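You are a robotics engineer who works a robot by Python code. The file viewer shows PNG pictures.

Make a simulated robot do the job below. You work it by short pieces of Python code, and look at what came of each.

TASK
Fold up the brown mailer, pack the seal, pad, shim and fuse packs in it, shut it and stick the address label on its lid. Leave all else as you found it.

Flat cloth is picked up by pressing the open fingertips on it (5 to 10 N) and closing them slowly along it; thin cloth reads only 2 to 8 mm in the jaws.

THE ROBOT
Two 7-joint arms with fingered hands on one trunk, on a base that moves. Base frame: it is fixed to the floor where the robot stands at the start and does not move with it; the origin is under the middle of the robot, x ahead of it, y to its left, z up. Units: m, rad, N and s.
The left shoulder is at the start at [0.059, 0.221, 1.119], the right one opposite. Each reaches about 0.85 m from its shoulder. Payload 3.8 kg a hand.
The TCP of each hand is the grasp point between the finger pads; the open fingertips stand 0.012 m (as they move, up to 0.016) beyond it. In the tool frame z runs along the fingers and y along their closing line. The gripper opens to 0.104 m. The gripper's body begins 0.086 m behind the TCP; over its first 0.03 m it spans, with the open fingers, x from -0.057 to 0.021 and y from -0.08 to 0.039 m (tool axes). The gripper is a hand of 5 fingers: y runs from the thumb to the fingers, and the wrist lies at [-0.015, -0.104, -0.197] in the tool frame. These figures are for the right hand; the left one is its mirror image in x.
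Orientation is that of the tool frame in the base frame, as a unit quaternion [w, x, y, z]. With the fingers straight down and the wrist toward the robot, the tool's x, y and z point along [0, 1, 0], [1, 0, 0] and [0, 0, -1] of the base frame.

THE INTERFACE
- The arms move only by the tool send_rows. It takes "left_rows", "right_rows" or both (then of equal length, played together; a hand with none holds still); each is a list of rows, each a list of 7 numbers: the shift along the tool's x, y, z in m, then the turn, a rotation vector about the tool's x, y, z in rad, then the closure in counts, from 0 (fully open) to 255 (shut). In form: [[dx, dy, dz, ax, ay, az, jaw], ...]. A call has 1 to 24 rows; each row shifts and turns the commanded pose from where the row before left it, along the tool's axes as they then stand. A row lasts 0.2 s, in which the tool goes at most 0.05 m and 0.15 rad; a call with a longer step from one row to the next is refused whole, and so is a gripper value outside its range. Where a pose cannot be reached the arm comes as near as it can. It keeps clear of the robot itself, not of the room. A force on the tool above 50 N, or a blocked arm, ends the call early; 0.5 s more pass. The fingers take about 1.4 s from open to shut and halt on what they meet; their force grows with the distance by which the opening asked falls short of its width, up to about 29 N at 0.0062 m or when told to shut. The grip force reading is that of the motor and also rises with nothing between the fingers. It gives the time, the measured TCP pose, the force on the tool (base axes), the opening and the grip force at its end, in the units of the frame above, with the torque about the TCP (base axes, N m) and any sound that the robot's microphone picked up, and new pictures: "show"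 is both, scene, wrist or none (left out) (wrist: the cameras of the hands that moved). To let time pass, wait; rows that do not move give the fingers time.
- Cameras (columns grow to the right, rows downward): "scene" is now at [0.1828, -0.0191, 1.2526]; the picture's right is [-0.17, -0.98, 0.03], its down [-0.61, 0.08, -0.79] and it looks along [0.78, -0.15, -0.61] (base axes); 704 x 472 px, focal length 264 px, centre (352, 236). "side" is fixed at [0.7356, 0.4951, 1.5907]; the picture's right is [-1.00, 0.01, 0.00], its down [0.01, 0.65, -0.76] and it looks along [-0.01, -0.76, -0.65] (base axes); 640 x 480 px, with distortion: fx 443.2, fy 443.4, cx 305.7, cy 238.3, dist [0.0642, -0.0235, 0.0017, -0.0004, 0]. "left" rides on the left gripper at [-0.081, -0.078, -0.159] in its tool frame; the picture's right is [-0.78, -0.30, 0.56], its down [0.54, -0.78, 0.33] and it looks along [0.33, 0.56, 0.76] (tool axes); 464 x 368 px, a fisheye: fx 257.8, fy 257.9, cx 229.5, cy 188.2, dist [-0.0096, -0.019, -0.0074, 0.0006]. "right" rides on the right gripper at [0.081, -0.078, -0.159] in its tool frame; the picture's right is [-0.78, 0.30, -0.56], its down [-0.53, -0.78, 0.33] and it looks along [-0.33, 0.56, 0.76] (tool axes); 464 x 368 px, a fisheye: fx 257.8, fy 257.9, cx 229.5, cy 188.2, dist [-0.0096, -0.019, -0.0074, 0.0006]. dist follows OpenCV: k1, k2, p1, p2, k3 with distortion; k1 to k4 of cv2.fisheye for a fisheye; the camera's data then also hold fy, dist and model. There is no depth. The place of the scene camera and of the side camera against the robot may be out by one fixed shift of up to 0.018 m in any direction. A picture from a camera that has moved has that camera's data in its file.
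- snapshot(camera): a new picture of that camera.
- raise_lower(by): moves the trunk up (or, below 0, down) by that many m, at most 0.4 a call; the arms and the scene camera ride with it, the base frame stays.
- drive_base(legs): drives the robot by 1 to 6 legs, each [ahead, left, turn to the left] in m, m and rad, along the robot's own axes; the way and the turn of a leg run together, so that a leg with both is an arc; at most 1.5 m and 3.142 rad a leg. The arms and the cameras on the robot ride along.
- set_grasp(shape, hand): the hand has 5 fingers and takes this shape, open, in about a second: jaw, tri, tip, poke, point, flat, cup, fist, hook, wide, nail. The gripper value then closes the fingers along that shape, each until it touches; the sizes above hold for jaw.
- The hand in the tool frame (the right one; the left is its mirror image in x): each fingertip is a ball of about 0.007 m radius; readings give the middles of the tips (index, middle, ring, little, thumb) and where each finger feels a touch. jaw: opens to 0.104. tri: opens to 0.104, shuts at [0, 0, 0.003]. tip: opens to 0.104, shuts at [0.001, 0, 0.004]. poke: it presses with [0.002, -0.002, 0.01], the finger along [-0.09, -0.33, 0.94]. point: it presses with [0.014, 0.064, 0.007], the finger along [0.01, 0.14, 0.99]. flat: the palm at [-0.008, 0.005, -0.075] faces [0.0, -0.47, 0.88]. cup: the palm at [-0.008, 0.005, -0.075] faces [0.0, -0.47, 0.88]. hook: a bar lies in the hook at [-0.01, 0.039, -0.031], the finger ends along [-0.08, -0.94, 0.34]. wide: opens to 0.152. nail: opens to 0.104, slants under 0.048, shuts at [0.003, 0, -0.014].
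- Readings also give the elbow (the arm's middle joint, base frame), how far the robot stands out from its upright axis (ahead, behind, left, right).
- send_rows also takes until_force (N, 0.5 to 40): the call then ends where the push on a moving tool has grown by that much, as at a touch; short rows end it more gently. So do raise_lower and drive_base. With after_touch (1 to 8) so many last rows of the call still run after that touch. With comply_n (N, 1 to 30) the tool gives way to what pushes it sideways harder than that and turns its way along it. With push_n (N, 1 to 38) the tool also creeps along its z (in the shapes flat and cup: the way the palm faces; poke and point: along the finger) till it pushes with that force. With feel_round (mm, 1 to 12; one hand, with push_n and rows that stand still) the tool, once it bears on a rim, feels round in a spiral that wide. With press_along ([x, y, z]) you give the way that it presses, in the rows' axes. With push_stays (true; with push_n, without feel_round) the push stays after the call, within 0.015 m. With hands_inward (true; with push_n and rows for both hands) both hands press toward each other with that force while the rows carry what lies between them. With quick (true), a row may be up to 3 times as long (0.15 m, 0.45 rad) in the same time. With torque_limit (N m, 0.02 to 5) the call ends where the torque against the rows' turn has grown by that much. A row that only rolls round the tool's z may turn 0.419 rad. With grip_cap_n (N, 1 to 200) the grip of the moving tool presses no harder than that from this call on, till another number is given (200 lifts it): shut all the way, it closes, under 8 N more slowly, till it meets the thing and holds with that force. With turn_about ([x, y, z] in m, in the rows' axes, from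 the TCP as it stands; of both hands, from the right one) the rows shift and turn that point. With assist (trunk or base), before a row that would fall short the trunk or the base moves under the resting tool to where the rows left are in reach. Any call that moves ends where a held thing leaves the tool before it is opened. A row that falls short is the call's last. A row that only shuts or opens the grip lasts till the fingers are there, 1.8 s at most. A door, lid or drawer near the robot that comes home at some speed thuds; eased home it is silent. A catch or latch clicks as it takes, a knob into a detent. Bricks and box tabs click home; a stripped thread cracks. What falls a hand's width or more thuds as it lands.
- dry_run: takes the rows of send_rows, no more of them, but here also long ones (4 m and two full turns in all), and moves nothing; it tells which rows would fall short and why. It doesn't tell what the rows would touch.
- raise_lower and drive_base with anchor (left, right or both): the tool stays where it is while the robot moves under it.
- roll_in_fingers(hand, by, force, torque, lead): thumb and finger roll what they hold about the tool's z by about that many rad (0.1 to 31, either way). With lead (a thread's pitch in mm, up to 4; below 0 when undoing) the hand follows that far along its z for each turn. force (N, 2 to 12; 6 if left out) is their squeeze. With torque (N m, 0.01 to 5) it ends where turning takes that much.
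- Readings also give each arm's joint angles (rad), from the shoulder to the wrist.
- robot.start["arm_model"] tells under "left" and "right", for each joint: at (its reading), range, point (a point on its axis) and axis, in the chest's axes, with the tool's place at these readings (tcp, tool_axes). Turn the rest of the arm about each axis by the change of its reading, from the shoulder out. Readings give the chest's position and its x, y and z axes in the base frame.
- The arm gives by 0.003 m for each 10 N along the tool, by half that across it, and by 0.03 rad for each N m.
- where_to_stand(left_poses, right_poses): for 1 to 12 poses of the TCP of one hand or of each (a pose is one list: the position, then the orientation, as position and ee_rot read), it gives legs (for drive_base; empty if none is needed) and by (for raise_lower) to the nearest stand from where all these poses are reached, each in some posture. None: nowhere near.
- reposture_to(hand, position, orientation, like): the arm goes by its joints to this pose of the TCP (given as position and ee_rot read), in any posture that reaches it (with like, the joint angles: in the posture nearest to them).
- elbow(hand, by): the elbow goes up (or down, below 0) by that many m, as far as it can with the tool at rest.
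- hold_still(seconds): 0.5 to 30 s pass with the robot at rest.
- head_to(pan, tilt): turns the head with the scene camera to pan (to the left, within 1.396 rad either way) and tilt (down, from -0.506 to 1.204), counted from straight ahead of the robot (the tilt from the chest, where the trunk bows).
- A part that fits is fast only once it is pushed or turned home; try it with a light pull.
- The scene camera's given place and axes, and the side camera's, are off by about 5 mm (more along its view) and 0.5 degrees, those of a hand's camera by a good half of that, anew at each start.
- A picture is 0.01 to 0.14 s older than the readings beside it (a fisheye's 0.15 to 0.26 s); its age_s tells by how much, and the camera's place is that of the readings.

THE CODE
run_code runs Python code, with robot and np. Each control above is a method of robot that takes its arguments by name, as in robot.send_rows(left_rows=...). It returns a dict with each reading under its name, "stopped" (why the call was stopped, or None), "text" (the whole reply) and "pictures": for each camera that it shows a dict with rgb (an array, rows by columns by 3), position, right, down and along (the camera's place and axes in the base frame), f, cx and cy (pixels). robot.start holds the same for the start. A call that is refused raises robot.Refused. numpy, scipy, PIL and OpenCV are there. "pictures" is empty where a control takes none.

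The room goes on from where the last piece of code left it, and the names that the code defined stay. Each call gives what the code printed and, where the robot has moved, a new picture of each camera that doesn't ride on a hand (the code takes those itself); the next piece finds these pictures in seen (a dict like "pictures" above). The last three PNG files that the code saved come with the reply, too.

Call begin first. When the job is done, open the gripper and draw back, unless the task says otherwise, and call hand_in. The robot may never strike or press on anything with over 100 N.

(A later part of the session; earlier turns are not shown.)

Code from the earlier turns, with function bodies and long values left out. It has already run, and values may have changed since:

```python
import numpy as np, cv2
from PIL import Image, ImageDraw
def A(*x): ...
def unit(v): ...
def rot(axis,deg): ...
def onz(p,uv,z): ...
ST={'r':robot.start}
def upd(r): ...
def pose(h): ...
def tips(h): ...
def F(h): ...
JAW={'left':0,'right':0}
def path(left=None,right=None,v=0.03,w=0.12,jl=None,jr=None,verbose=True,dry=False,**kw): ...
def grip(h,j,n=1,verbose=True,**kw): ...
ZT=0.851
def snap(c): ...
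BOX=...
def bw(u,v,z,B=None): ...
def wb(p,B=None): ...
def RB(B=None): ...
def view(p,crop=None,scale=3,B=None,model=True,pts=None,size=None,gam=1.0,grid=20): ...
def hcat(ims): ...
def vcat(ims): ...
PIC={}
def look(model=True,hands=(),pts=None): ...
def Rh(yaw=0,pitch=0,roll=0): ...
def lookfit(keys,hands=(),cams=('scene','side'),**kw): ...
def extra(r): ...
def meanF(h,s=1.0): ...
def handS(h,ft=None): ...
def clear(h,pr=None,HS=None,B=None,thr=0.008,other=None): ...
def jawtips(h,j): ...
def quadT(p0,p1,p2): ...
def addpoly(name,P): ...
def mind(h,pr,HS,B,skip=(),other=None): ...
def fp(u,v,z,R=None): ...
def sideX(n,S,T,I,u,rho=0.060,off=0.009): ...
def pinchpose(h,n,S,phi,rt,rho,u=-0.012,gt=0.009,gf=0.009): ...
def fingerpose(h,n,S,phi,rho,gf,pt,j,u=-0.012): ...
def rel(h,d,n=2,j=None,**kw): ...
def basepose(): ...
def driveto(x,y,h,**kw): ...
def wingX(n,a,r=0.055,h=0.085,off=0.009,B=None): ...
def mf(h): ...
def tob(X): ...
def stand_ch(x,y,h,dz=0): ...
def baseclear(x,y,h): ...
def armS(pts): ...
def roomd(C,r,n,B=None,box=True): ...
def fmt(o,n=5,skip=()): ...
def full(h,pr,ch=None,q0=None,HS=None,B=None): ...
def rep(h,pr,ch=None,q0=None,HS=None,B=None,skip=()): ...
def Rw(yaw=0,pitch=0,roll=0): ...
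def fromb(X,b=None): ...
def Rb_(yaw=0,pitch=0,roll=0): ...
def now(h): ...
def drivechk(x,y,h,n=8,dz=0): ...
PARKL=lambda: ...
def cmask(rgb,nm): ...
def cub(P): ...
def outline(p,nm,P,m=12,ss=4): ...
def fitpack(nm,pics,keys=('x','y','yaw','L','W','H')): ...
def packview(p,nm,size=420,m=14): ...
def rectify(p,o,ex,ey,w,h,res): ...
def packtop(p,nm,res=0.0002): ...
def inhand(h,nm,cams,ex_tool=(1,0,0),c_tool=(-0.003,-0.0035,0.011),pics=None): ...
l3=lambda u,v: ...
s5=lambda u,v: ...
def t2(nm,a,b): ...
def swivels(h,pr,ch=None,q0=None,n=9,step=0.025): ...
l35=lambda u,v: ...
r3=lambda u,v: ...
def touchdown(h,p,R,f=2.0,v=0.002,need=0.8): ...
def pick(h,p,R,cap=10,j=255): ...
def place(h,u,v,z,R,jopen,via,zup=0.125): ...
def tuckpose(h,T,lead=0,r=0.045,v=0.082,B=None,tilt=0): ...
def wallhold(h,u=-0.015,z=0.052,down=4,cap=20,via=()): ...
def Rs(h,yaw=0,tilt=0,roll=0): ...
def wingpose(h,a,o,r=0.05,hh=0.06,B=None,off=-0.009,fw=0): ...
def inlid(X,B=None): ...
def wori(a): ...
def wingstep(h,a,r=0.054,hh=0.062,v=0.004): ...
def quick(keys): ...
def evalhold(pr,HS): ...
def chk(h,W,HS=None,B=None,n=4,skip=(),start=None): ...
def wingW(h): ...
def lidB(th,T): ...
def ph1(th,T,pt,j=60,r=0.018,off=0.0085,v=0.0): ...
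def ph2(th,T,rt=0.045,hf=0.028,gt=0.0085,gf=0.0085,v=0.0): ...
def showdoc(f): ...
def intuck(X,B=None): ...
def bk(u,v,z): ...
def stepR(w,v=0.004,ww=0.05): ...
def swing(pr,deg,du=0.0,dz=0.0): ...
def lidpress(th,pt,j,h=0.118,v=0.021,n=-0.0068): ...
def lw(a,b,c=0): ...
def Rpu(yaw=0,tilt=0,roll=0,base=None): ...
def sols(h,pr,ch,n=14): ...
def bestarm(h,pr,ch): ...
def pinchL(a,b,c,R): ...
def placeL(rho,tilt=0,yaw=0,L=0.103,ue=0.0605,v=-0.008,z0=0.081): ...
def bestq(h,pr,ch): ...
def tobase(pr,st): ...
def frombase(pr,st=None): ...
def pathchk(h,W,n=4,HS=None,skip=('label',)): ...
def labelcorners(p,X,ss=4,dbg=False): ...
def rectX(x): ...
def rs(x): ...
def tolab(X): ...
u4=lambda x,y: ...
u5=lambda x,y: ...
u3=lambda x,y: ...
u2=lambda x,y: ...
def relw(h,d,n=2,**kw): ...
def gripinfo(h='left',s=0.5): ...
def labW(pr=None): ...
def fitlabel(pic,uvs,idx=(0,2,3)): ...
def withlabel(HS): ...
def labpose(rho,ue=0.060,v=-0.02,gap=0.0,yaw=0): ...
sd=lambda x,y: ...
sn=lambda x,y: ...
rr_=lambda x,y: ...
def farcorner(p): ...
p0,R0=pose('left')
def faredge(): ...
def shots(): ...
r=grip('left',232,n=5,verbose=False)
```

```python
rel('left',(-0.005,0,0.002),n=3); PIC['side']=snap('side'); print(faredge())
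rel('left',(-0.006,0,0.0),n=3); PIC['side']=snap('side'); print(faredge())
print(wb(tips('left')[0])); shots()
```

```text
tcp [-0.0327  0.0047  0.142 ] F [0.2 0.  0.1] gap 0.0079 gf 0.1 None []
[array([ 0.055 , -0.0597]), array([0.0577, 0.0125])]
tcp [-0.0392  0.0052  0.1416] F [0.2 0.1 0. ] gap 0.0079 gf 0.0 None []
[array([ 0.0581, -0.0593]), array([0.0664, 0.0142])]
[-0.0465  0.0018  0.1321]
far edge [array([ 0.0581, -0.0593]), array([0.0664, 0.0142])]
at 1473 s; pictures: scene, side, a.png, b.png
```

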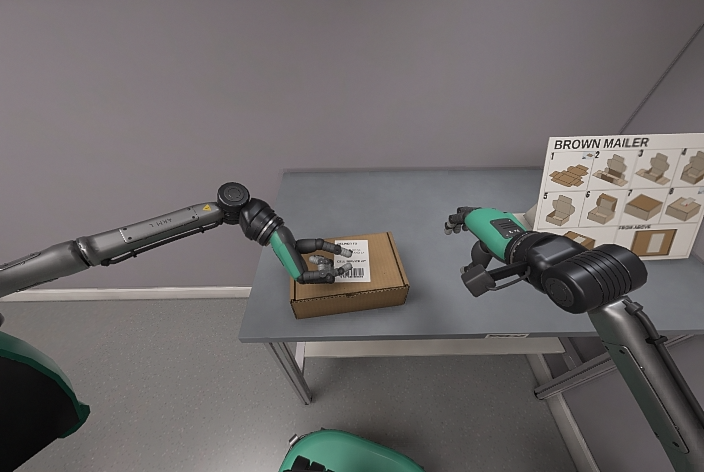

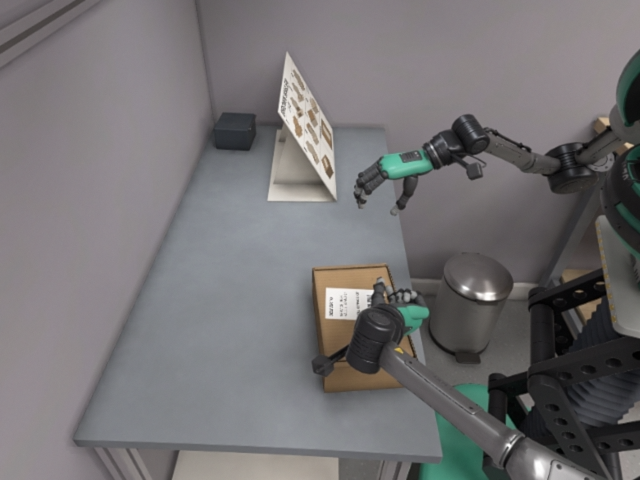

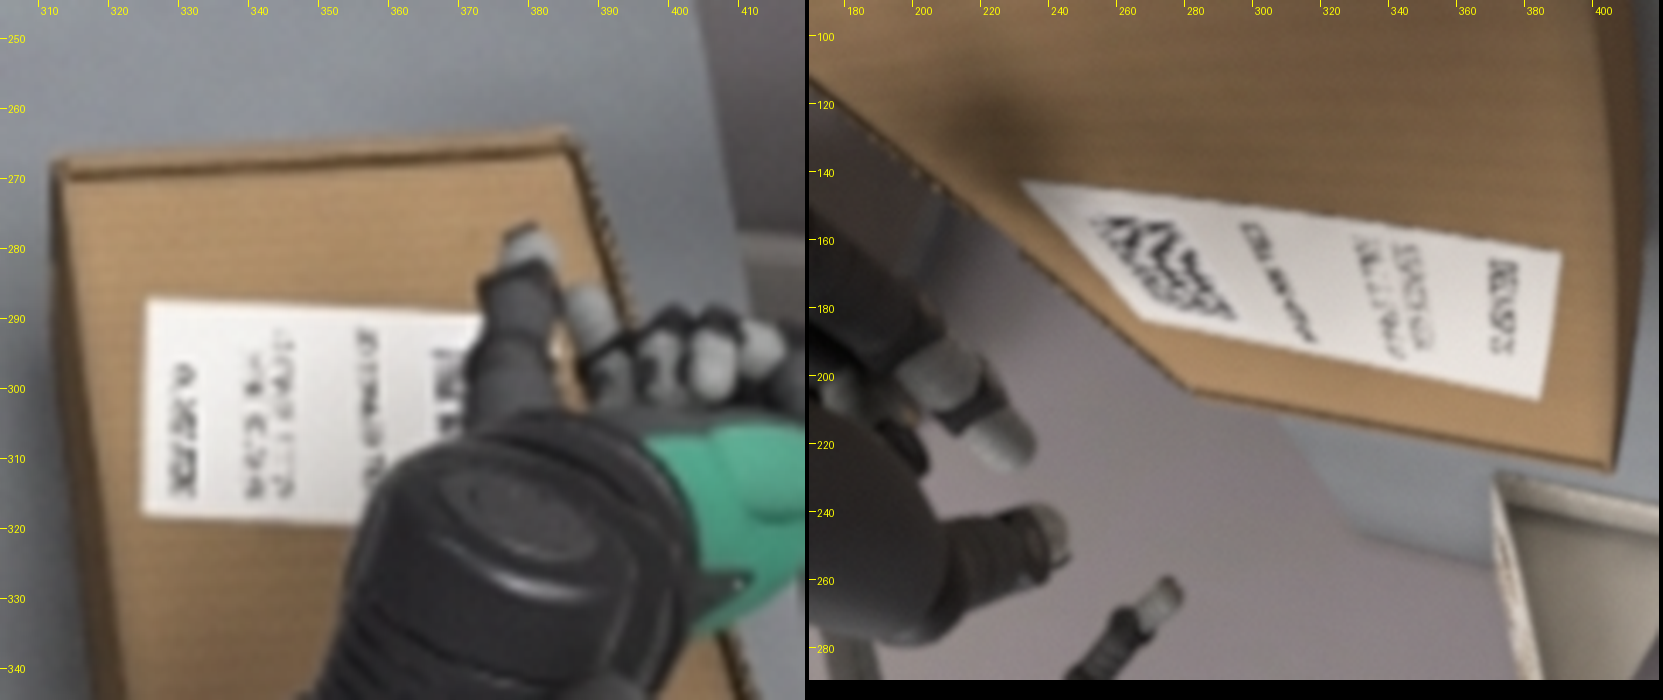

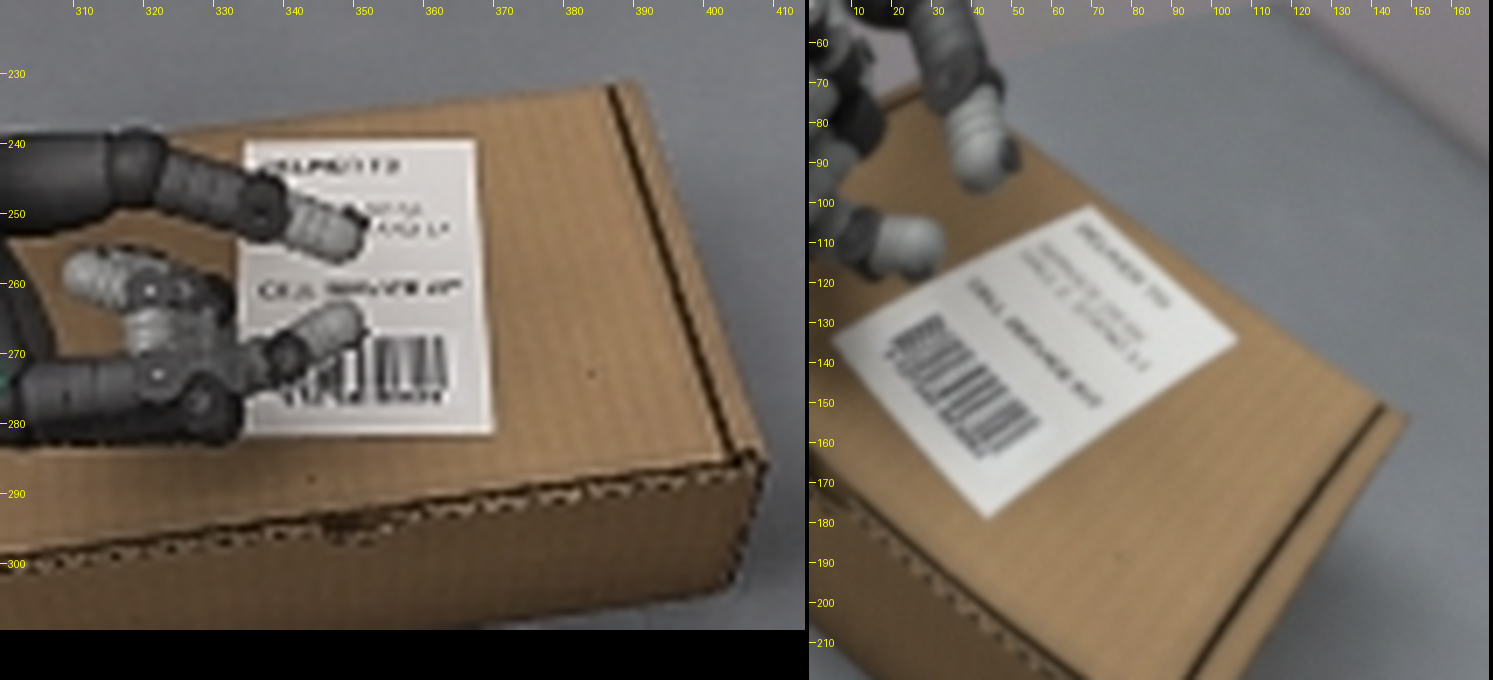

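```python
p,R=pose('left')
W=[(p+RB()@A(0,0.01,0.05),R),(p+RB()@A(0.02,0.17,0.10),R)]
r=path(left=W,dry=True)
if 'every row' in r['text']: path(left=W,v=0.02)
lookfit(['x','y','yaw'])
for c in ('left','right'): PIC[c]=snap(c)
def labOn(u,v,yaw,z=0.0805,L=0.116,Wd=0.077):
    Rr=rot([0,0,1],yaw); return A([bw(*(A(u,v,z)+Rr@A(a,b,0))) for a,b in ((-L/2,-Wd/2),(-L/2,Wd/2),(L/2,Wd/2),(L/2,-Wd/2))])
LP_=[0.004,-0.016,-6]
def measure(cams=('scene','side')):
    out={}
    for c in cams:
        G=labOn(*LP_)
        for it in range(2):
            uv=labelcorners(PIC[c],G); G=A([onz(PIC[c],x,ZT+0.0805) for x in uv])
        Q=A([wb(g) for g in G]); e=(Q[2]+Q[3]-Q[0]-Q[1])/2; f=(Q[1]+Q[2]-Q[0]-Q[3])/2
        print(c,'centre',Q.mean(0).round(4),'yaw %.1f / %.1f'%(np.degrees(np.arctan2(e[1],e[0])),np.degrees(np.arctan2(-f[0],f[1]))),'size %.4f %.4f'%(np.linalg.norm(e),np.linalg.norm(f)),Q[:,:2].round(3).tolist()); out[c]=Q
    return out
def topview(cams=('scene','side')):
    Image.fromarray(hcat([rectify(PIC[c],bw(0.10,0.14,0.0805),-RB()[:,1],-RB()[:,0],0.28,0.20,0.0004) for c in cams])).save('b.png')
topview(); M=measure()
```

```text
every row is in reach
left fingertips at the last pose, as now bent (base frame): [[0.595, 0.115, 1.083], [0.598, 0.164, 1.105], [0.589, 0.171, 1.119], [0.581, 0.178, 1.127], [0.611, 0.114, 1.101]]
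L [0.6027 0.1196 1.0914] err [ 0.0008 -0.0004 -0.0012] ang 0.3 F [-0.3, 0.5, 0.9] gap 0.0079 gf 0.1
fit {'x': 0.6348, 'y': -0.054, 'yaw': 3.6} cost 3565
scene centre [ 0.0071 -0.0122  0.0805] yaw -7.1 / -7.5 size 0.1155 0.0767 [[-0.055, -0.043], [-0.045, 0.033], [0.069, 0.019], [0.059, -0.057]]
side centre [ 0.0048 -0.0147  0.0805] yaw -7.2 / -7.1 size 0.1152 0.0773 [[-0.057, -0.046], [-0.048, 0.031], [0.067, 0.017], [0.057, -0.06]]
at 1476 s; pictures: scene, side, a.png, b.png
```

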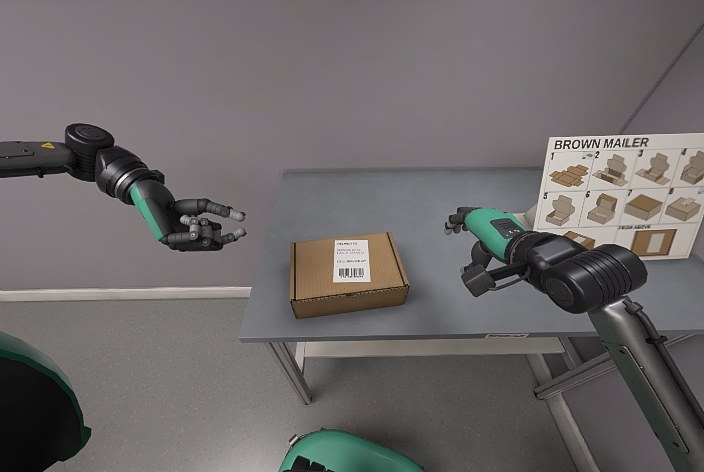

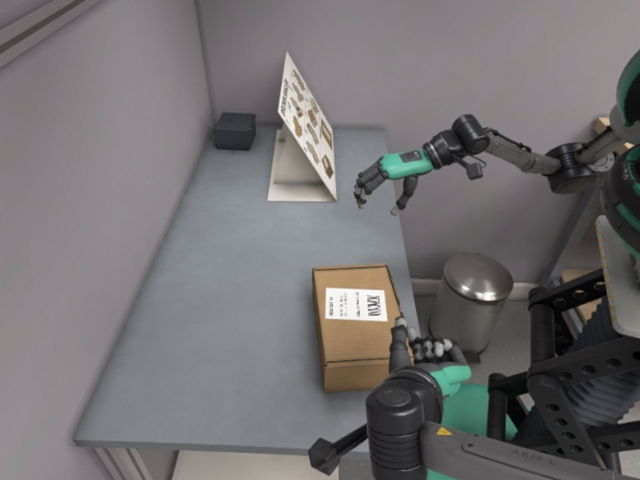

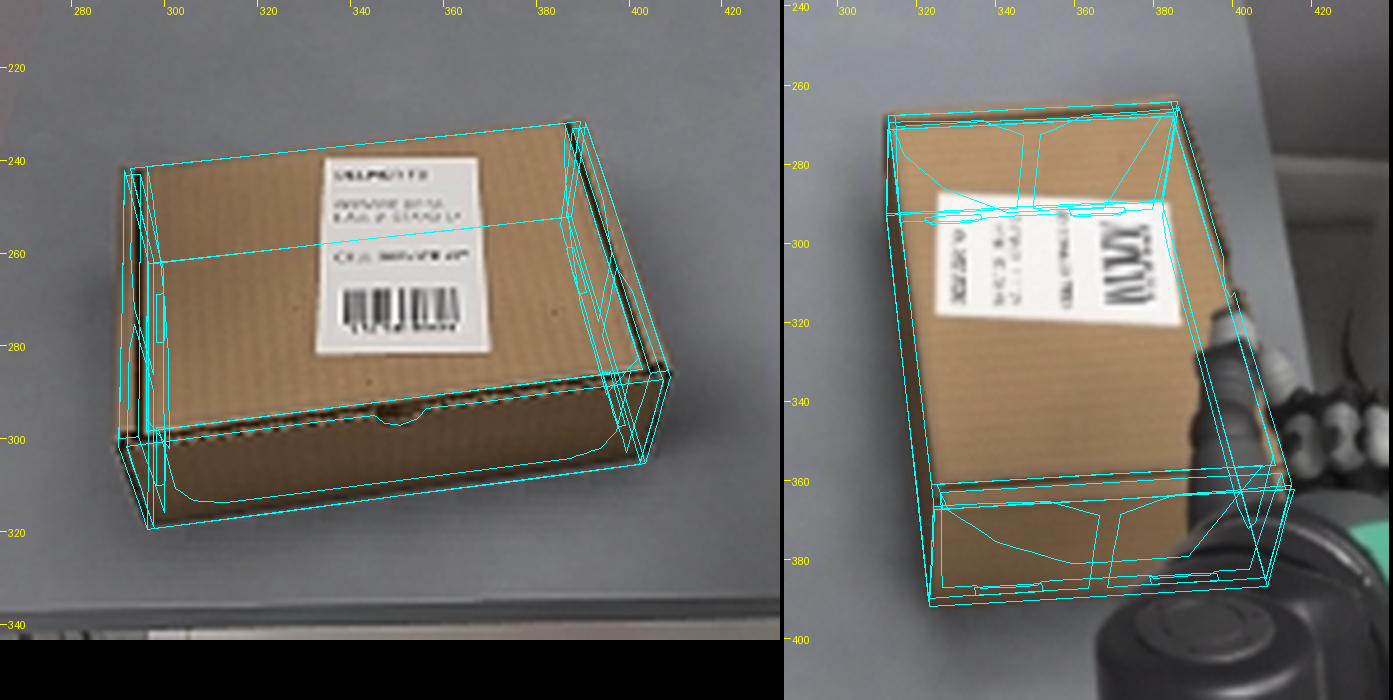

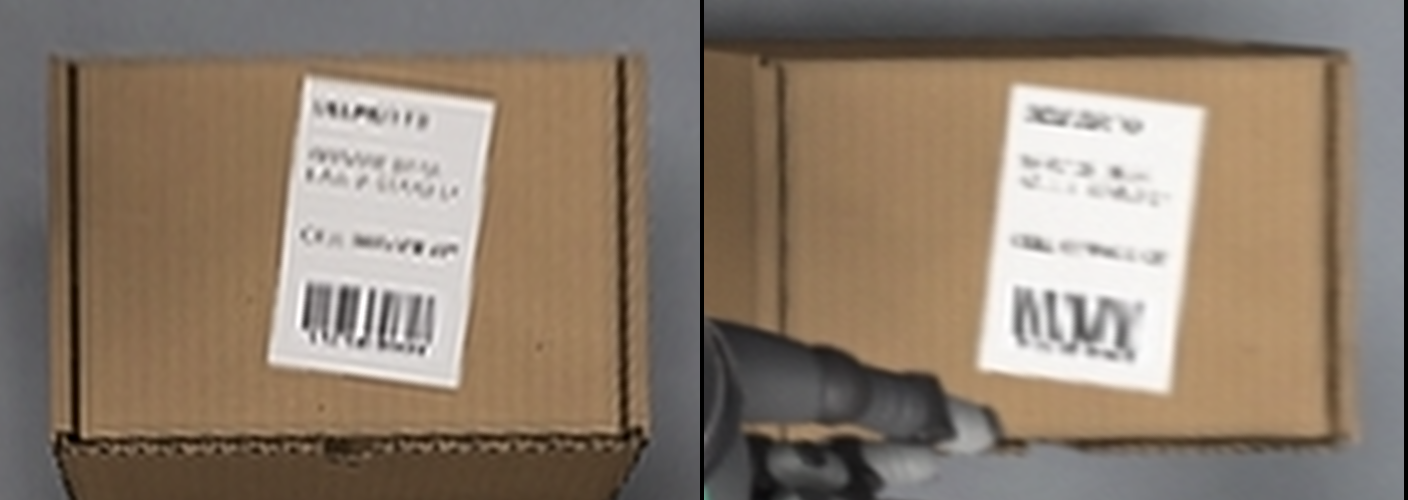

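```python
BOX.update(x=0.634,y=-0.054,yaw=3.9)
M=measure(); LP_=[0.0055,-0.0135,-7.4]
J=95; ftj=jawtips('right',J); print(ftj)
def onlab(u,v,yaw,z,pt=-1.0):
    R=Rh(yaw,pt); return (bw(u,v,z)-R@A(-0.003,0,0.0035),R,J)
W=[onlab(LP_[0],LP_[1],LP_[2],0.15),onlab(LP_[0],LP_[1],LP_[2],0.097)]
c=chk('right',W,HS=handS('right',ftj)); r=path(right=W,dry=True)
if c>0.004 and 'every row' in r['text']:
    path(right=W[:1],v=0.02,verbose=False); path(right=W[1:],v=0.01); gripinfo('right'); print([wb(t).round(4) for t in tips('right')])
```

```text
scene centre [ 0.0078 -0.0123  0.0805] yaw -7.4 / -7.8 size 0.1155 0.0767 [[-0.055, -0.043], [-0.044, 0.033], [0.07, 0.018], [0.06, -0.058]]
side centre [ 0.0059 -0.0148  0.0805] yaw -7.5 / -8.7 size 0.1160 0.0773 [[-0.057, -0.045], [-0.047, 0.031], [0.07, 0.016], [0.057, -0.061]]
[[ 0.0059  0.0393  0.0037]
 [-0.0109  0.0399  0.0034]
 [-0.0277  0.0402  0.    ]
 [-0.0431  0.0392 -0.0124]
 [ 0.0001 -0.0404  0.0019]]
closest: [('LID', 7, 1), ('B', 24, 1), ('TUCK', 33, 1), ('F', 39, 1), ('WR', 49, 1)]
every row is in reach
right fingertips at the last pose, as now bent (base frame): [[0.68, -0.061, 0.948], [0.679, -0.078, 0.948], [0.678, -0.094, 0.952], [0.679, -0.11, 0.964], [0.602, -0.062, 0.95]]
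R [ 0.6428 -0.063   0.954 ] err [0.0022 0.0011 0.0025] ang 0.2 F [0.4, 0.4, 0.7] gap 0.0667 gf 0.1
F [-0.2 -0.   0.2] gap 0.0667 gf 0.1 touch None tips [[5.3, 39.5, 3.5], [-0.3, -40.2, 2.6]]
[array([ 0.0479, -0.0093,  0.0991]), array([ 0.046 , -0.0253,  0.0984]), array([ 0.0431, -0.0412,  0.1026]), array([ 0.0448, -0.0573,  0.1142]), array([-0.0319, -0.0046,  0.1012])]
at 1482 s; pictures: scene, side
```

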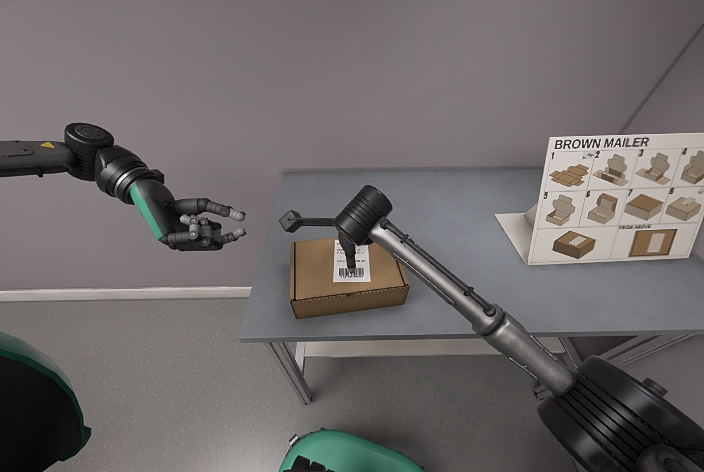

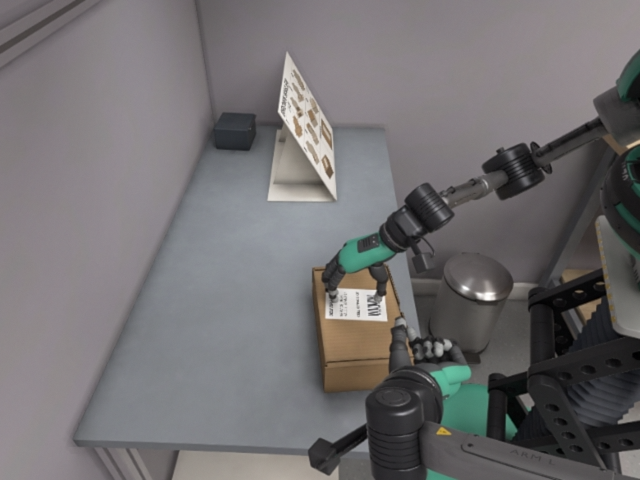

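```python
w=onlab(LP_[0],LP_[1]-0.001,LP_[2],0.0925,pt=1.3); path(right=[w],v=0.004,verbose=False); gripinfo('right'); print([wb(t).round(4) for t in tips('right')[[0,1,4]]])
for i in range(9):
    r=rel('right',(0,0,-0.0009),n=1); t=[k for k,x in enumerate(r.get('right_touch') or []) if x]; print(t,[round(float(wb(x)[2]),4) for x in tips('right')[[0,1,4]]])
    if t or mf('right')[2]>1.5: break
```

```text
F [-0.1 -0.1 -0.1] gap 0.0667 gf 0.0 touch None tips [[5.3, 39.5, 3.5], [-0.3, -40.2, 2.6]]
[array([ 0.0448, -0.0128,  0.0928]), array([ 0.043 , -0.0288,  0.0921]), array([-0.0349, -0.008 ,  0.0925])]
tcp [ 0.005  -0.0118  0.0935] F [ 0.2  0.2 -0.1] gap 0.0667 gf 0.0 None []
[] [0.0906, 0.0899, 0.0903]
tcp [ 0.0052 -0.0118  0.0931] F [-0.2 -0.2  0.1] gap 0.0667 gf 0.1 None []
[] [0.0902, 0.0895, 0.0899]
tcp [ 0.0058 -0.0147  0.0932] F [-0.2  0.   0.3] gap 0.0627 gf 0.0 None []
[] [0.0903, 0.0896, 0.09]
tcp [ 0.0064 -0.0134  0.0923] F [ 0.  -0.   0.4] gap 0.0625 gf 0.0 None []
[1] [0.0894, 0.0887, 0.0894]
at 1487 s; pictures: scene, side
```

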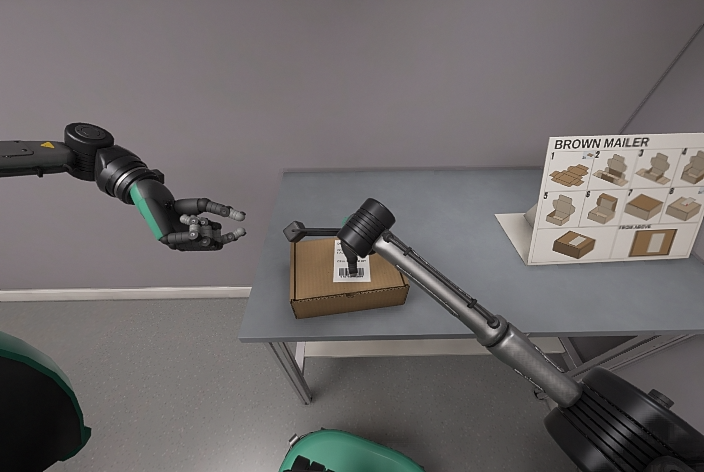

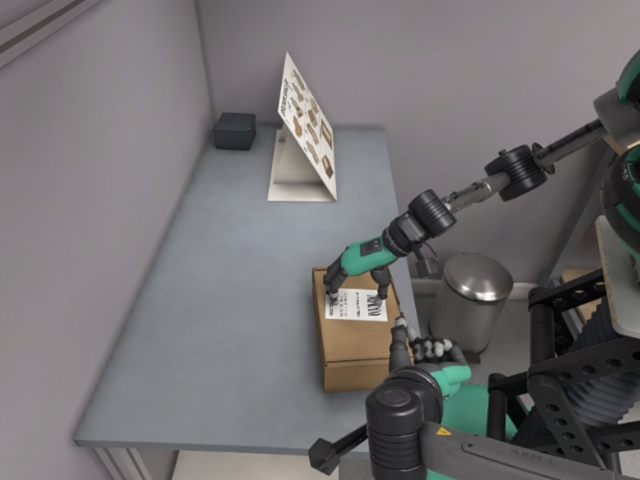

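```python
def turnrel(h,axis_w,deg,about_w,shift=(0,0,0),n=2,still=3,**kw):
    p,R=pose(h); rv=R.T@unit(axis_w)*np.radians(deg)/n; t=R.T@A(shift)/n
    r=upd(robot.send_rows(**{h+'_rows':[[float(x) for x in t]+[float(x) for x in rv]+[int(JAW[h])]]*n+[[0,0,0,0,0,0,int(JAW[h])]]*still},turn_about=[float(x) for x in R.T@(A(about_w)-p)],**kw))
    print('F',mf(h).round(1),[k for k,x in enumerate(r.get(h+'_touch') or []) if x],[wb(x).round(4).tolist() for x in tips(h)[[0,1,4]]],r['stopped'],[l for l in r['text'].split('\n') if 'heard' in l]); return r
for i in range(5):
    r=turnrel('right',RB()[:,1],-0.7,tips('right')[1])
    t=[k for k,x in enumerate(r.get('right_touch') or []) if x]
    if 4 in t or mf('right')[2]>1.5: break
```

```text
F [ 0.4 -0.   1.1] [4] [[0.0467, -0.015, 0.0884], [0.0449, -0.0309, 0.0876], [-0.0329, -0.0099, 0.0859]] None []
at 1488 s; pictures: scene, side
```

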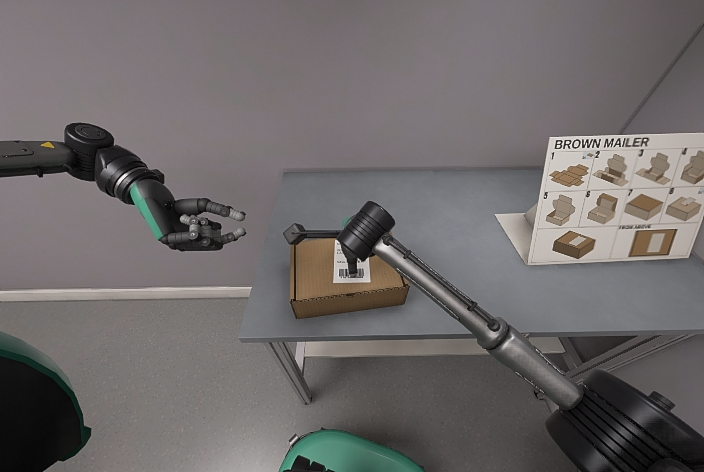

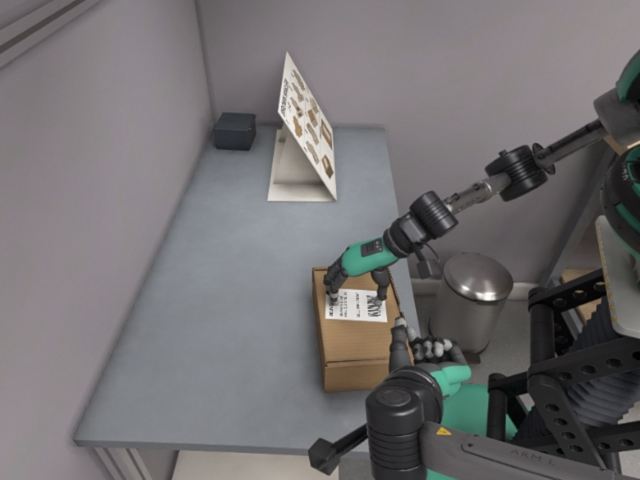

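```python
PIC['side']=snap('side'); PIC['scene']=snap('scene'); pre={c:PIC[c] for c in ('scene','side')}; print(faredge())
r=turnrel('right',A(0,0,1),3.5,bw(0.057,-0.058,0.088),shift=(0,0,-0.0003),n=6)
PIC['side']=snap('side'); PIC['scene']=snap('scene'); print(faredge())
def tv(p): return rectify(p,bw(0.10,0.14,0.0805),-RB()[:,1],-RB()[:,0],0.28,0.20,0.0004)
Image.fromarray(vcat([hcat([tv(pre[c]),tv(PIC[c])]) for c in ('scene','side')])).save('b.png')
```

```text
[array([ 0.0613, -0.0156]), array([0.0662, 0.0154])]
F [-0.2  0.   0.6] [4] [[0.0429, -0.0123, 0.0889], [0.0419, -0.0284, 0.0881], [-0.037, -0.013, 0.0878]] None []
[array([ 0.061 , -0.0187]), array([0.0658, 0.0154])]
at 1490 s; pictures: scene, side, b.png
```

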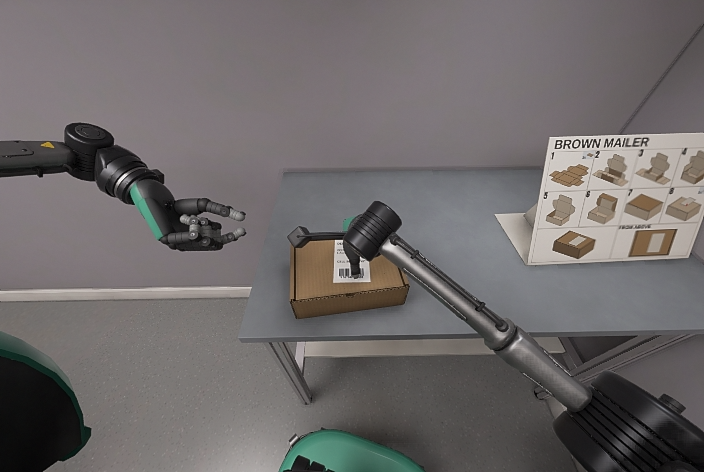

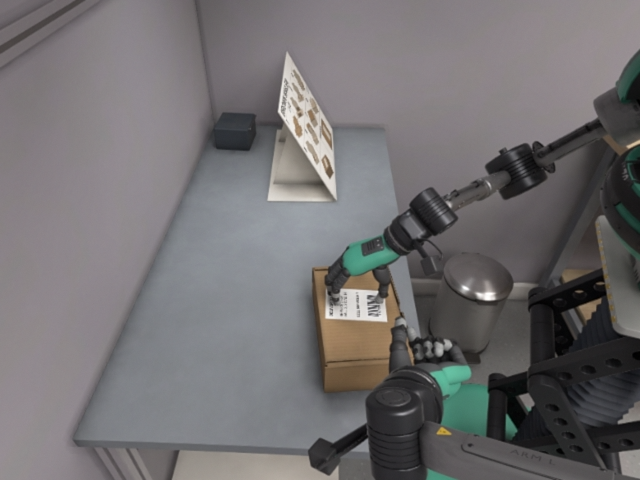

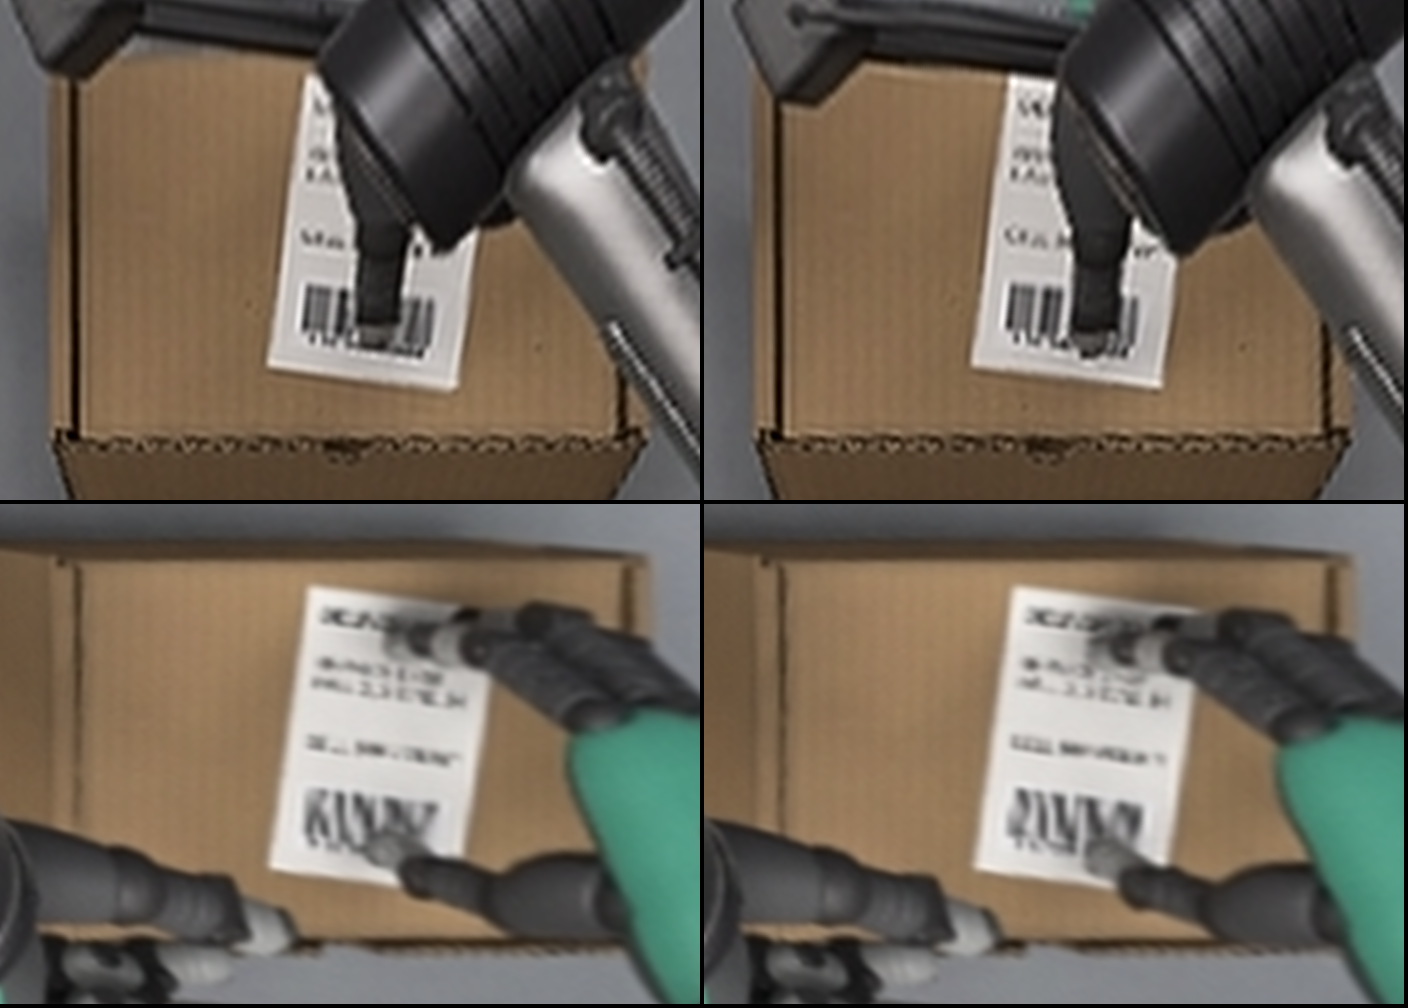

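```python
rel('right',(0,0,0.012),n=3)
ftr=A(ST['r']['right_fingertips']); MID=(ftr[0]+ftr[1])/2
Rp=Rh(LP_[2],-10)
def lp(a,b,z): return (bw(*(A(LP_[0],LP_[1],z)+rot([0,0,1],LP_[2])@A(a,b,0)))-Rp@MID,Rp)
def pressat(a,b,f=9,n=9):
    r=path(right=[lp(a,b,0.097),lp(a,b,0.090)],v=0.012,verbose=False)
    R=pose('right')[1]
    r=upd(robot.send_rows(right_rows=[[0,0,0,0,0,0,int(JAW['right'])]]*n,push_n=f,press_along=[float(x) for x in R.T@A(0,0,-1)]))
    print((a,b),'F',mf('right').round(1),F('right'),[k for k,x in enumerate(r.get('right_touch') or []) if x],wb(tips('right')[1]).round(4),r['stopped'],[l for l in r['text'].split('\n') if 'heard' in l])
    p,R=pose('right'); path(right=[(A(p[0],p[1],lp(a,b,0.097)[0][2]),R)],v=0.008,verbose=False)
r=path(right=[lp(0,0,0.097),lp(-0.045,0.022,0.09),lp(0.045,-0.022,0.09)],dry=True)
print(clear('right',lp(-0.045,0,0.086),thr=0.015),'|||',clear('right',lp(0.045,0.022,0.086),thr=0.015))
if 'every row' in r['text']:
    pressat(0,0); look(model=False)
```

```text
tcp [ 0.0035 -0.0157  0.1032] F [-0.1  0.1  0.2] gap 0.0661 gf 0.0 None []
every row is in reach
right fingertips at the last pose, as now bent (base frame): [[0.683, -0.083, 0.941], [0.683, -0.1, 0.94], [0.682, -0.116, 0.945], [0.686, -0.132, 0.956], [0.605, -0.085, 0.955]]
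LID:mid3 -3,idx3 -3,ring3 1 | other:cam-idx3 95 ||| B:mid2 8,mid3 9,idx2 9 | LID:mid3 -3,idx3 -3,ring3 1 | other:cam-thumb3 39
(0, 0) F [-0.7 -0.1  7.9] [-1.7 -0.3  8.5] [0] [ 0.0038 -0.0222  0.0865] None []
at 1496 s; pictures: scene, side, a.png
```

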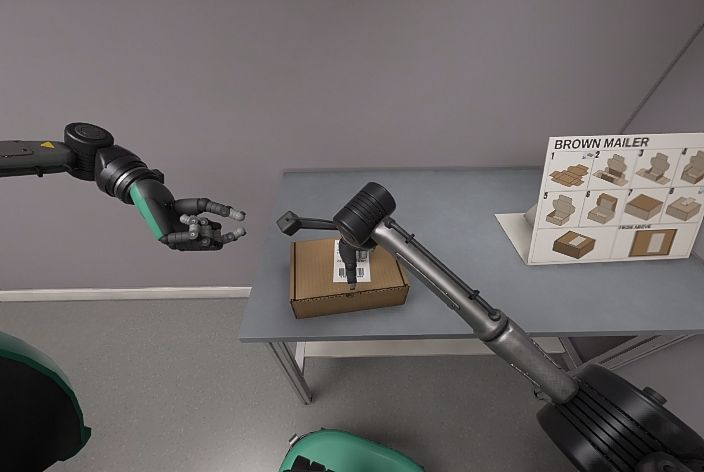

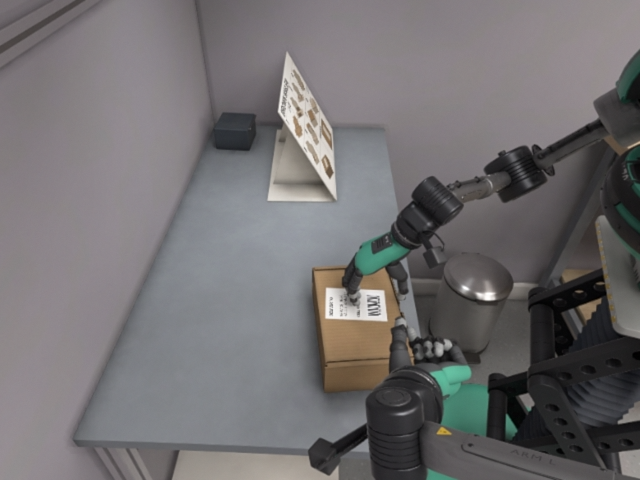

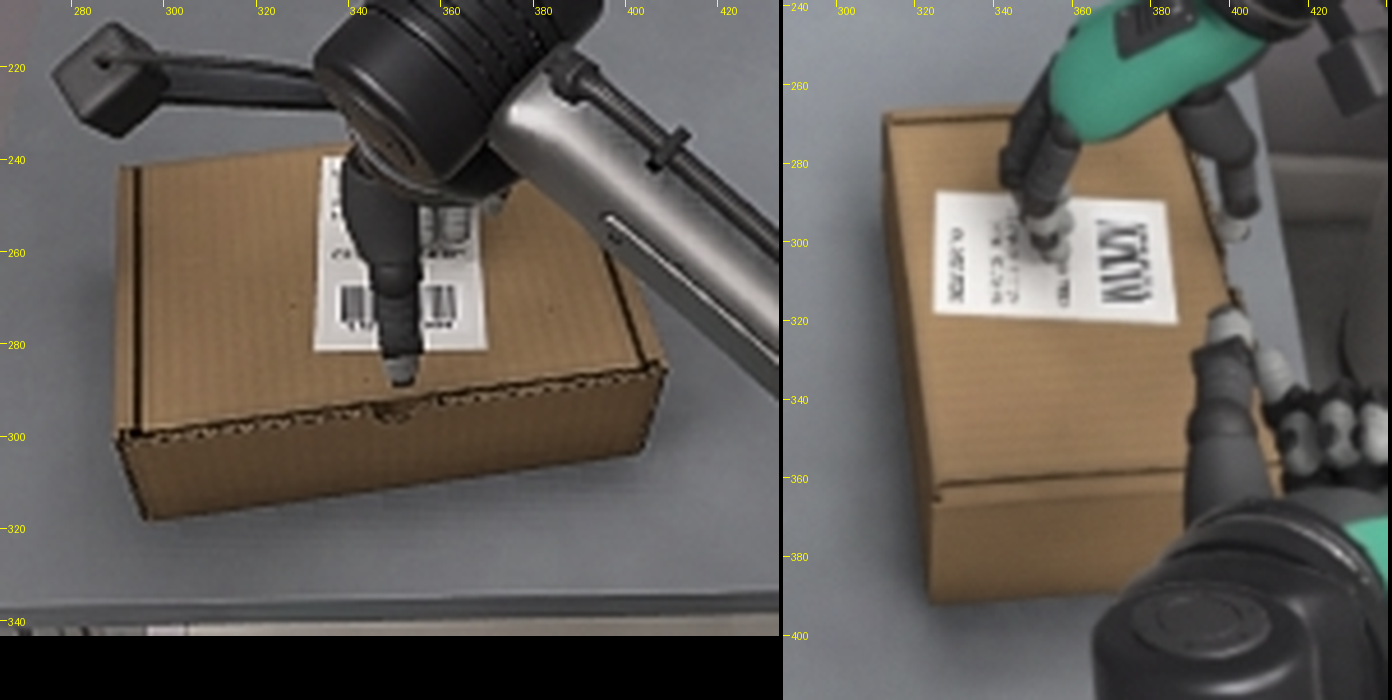

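```python
p,R=pose('left'); W=[(p+A(0.0,0.09,0.03),R)]
if 'every row' in path(left=W,dry=True)['text']: path(left=W,v=0.02,verbose=False)
MID=ftr[0]
for a,bs in ((0.016,(0.027,0,-0.027)),(0.047,(-0.027,0,0.027)),(-0.016,(0.027,0,-0.027)),(-0.047,(-0.027,0,0.027))):
    for b in bs: pressat(a,b)
look(model=False)
```

```text
every row is in reach
left fingertips at the last pose, as now bent (base frame): [[0.595, 0.206, 1.112], [0.598, 0.256, 1.135], [0.588, 0.263, 1.148], [0.581, 0.269, 1.157], [0.611, 0.205, 1.131]]
(0.016, 0.027) F [-0.4 -0.4  7.1] [0.5 0.4 7.9] [0, 1] [ 0.0248 -0.0034  0.0853] None []
(0.016, 0) F [-0.  -1.4  6.9] [-0.9 -2.1  8. ] [0, 1] [ 0.0195 -0.0305  0.0861] None []
(0.016, -0.027) F [ 0.1 -0.2  7.5] [-1.4 -1.   9.8] [0] [ 0.0158 -0.06    0.0854] None []
(0.047, -0.027) F [-0.1 -0.5  7.4] [-0.7 -0.6 10.2] [0] [ 0.0492 -0.0607  0.088 ] None []
(0.047, 0) F [-0.9 -1.4  7.5] [-2.4 -2.7  9.3] [0, 1] [ 0.052  -0.035   0.0875] None []
(0.047, 0.027) F [-1.  -0.6  7.3] [-1.7 -1.2  9. ] [0, 1] [ 0.0535 -0.0088  0.0875] None []
(-0.016, 0.027) F [-0.  -0.8  7.3] [ 0.8 -0.4  9. ] [0, 1] [-0.0088 -0.0004  0.0851] None []
(-0.016, 0) F [-0.3 -0.4  7.6] [-0.8 -0.8 10. ] [0] [-0.0135 -0.0278  0.0853] None []
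(-0.016, -0.027) F [ 0.2 -1.4  6.8] [ 0.5 -1.2  8.5] [0] [-0.0163 -0.0558  0.0849] None []
(-0.047, -0.027) F [-0.5  0.1  6.4] [-1.  -1.2  9.1] [0] [-0.0466 -0.0499  0.0841] None []
(-0.047, 0) F [-0.1  0.1  6.6] [-0.8 -0.6  9.1] [0, 1] [-0.0424 -0.022   0.0846] None []
(-0.047, 0.027) F [-0.  -0.9  6.7] [-0.8  0.  10.5] [0] [-0.0413  0.004   0.0834] None []
at 1550 s; pictures: scene, side, a.png
```

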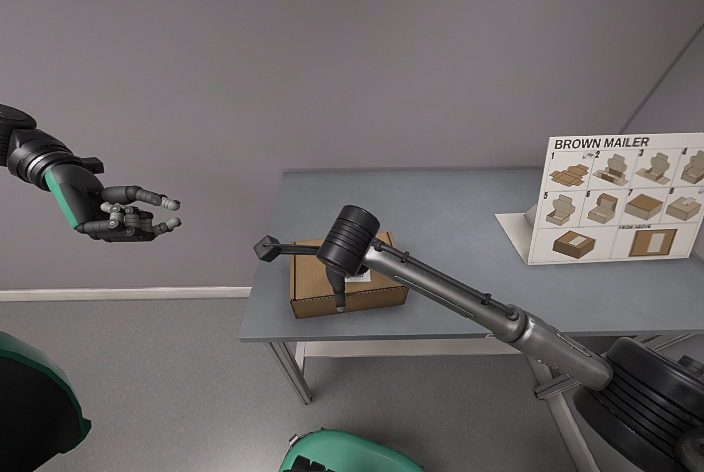

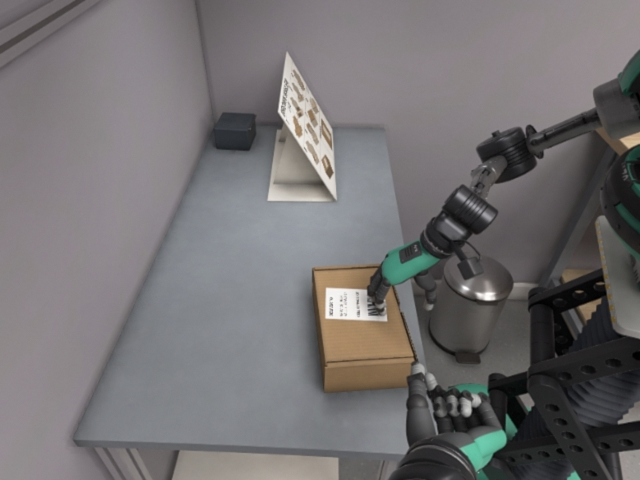

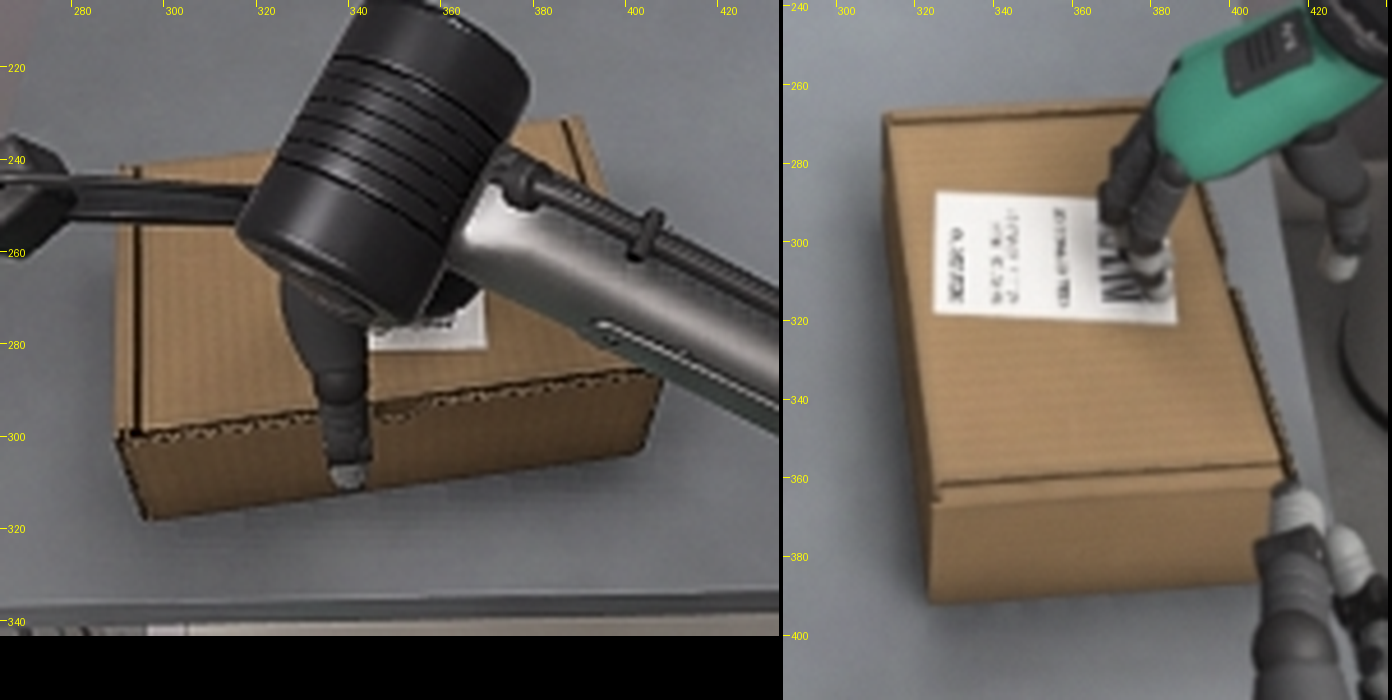

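```python
pressat(0,0.004,f=12,n=14)
p,R=pose('right')
W=[(p+A(0,0,0.05),R),(bw(-0.035,-0.10,0.135),Rh(0,15))]
c=chk('right',W[1:],start=W[0]); r=path(right=W,dry=True)
if c>0.004 and 'every row' in r['text']: path(right=W,v=0.02)
meanF('right',2.0)
for c in ('scene','side','left','right'): PIC[c]=snap(c)
Image.fromarray(hcat([view(PIC['right'],crop=(0,40,300,340),scale=2.8,model=False,grid=0),view(PIC['left'],crop=(170,60,464,360),scale=2.8,model=False,grid=0)])).save('a.png')
topview(); M=measure(('side',))
```

```text
(0, 0.004) F [-0.4 -0.8 10.5] [-3.2 -1.2 14.9] [0] [ 0.0072 -0.0282  0.0864] None []
closest: [('LID', 33, 0), ('TUCK', 33, 0), ('WR', 34, 0), ('F', 35, 0), ('IR', 35, 0)]
every row is in reach
right fingertips at the last pose, as now bent (base frame): [[0.647, -0.147, 0.993], [0.645, -0.165, 0.992], [0.645, -0.181, 0.996], [0.646, -0.197, 1.008], [0.568, -0.159, 0.972]]
R [ 0.6077 -0.1573  0.9822] err [ 0.0018 -0.0012 -0.0038] ang 0.2 F [0.3, 0.0, 0.3] gap 0.0665 gf 0.1
side centre [ 0.0056 -0.0148  0.0805] yaw -7.5 / -7.4 size 0.1152 0.0774 [[-0.056, -0.045], [-0.047, 0.031], [0.068, 0.016], [0.058, -0.061]]
at 1560 s; pictures: scene, side, a.png, b.png
```

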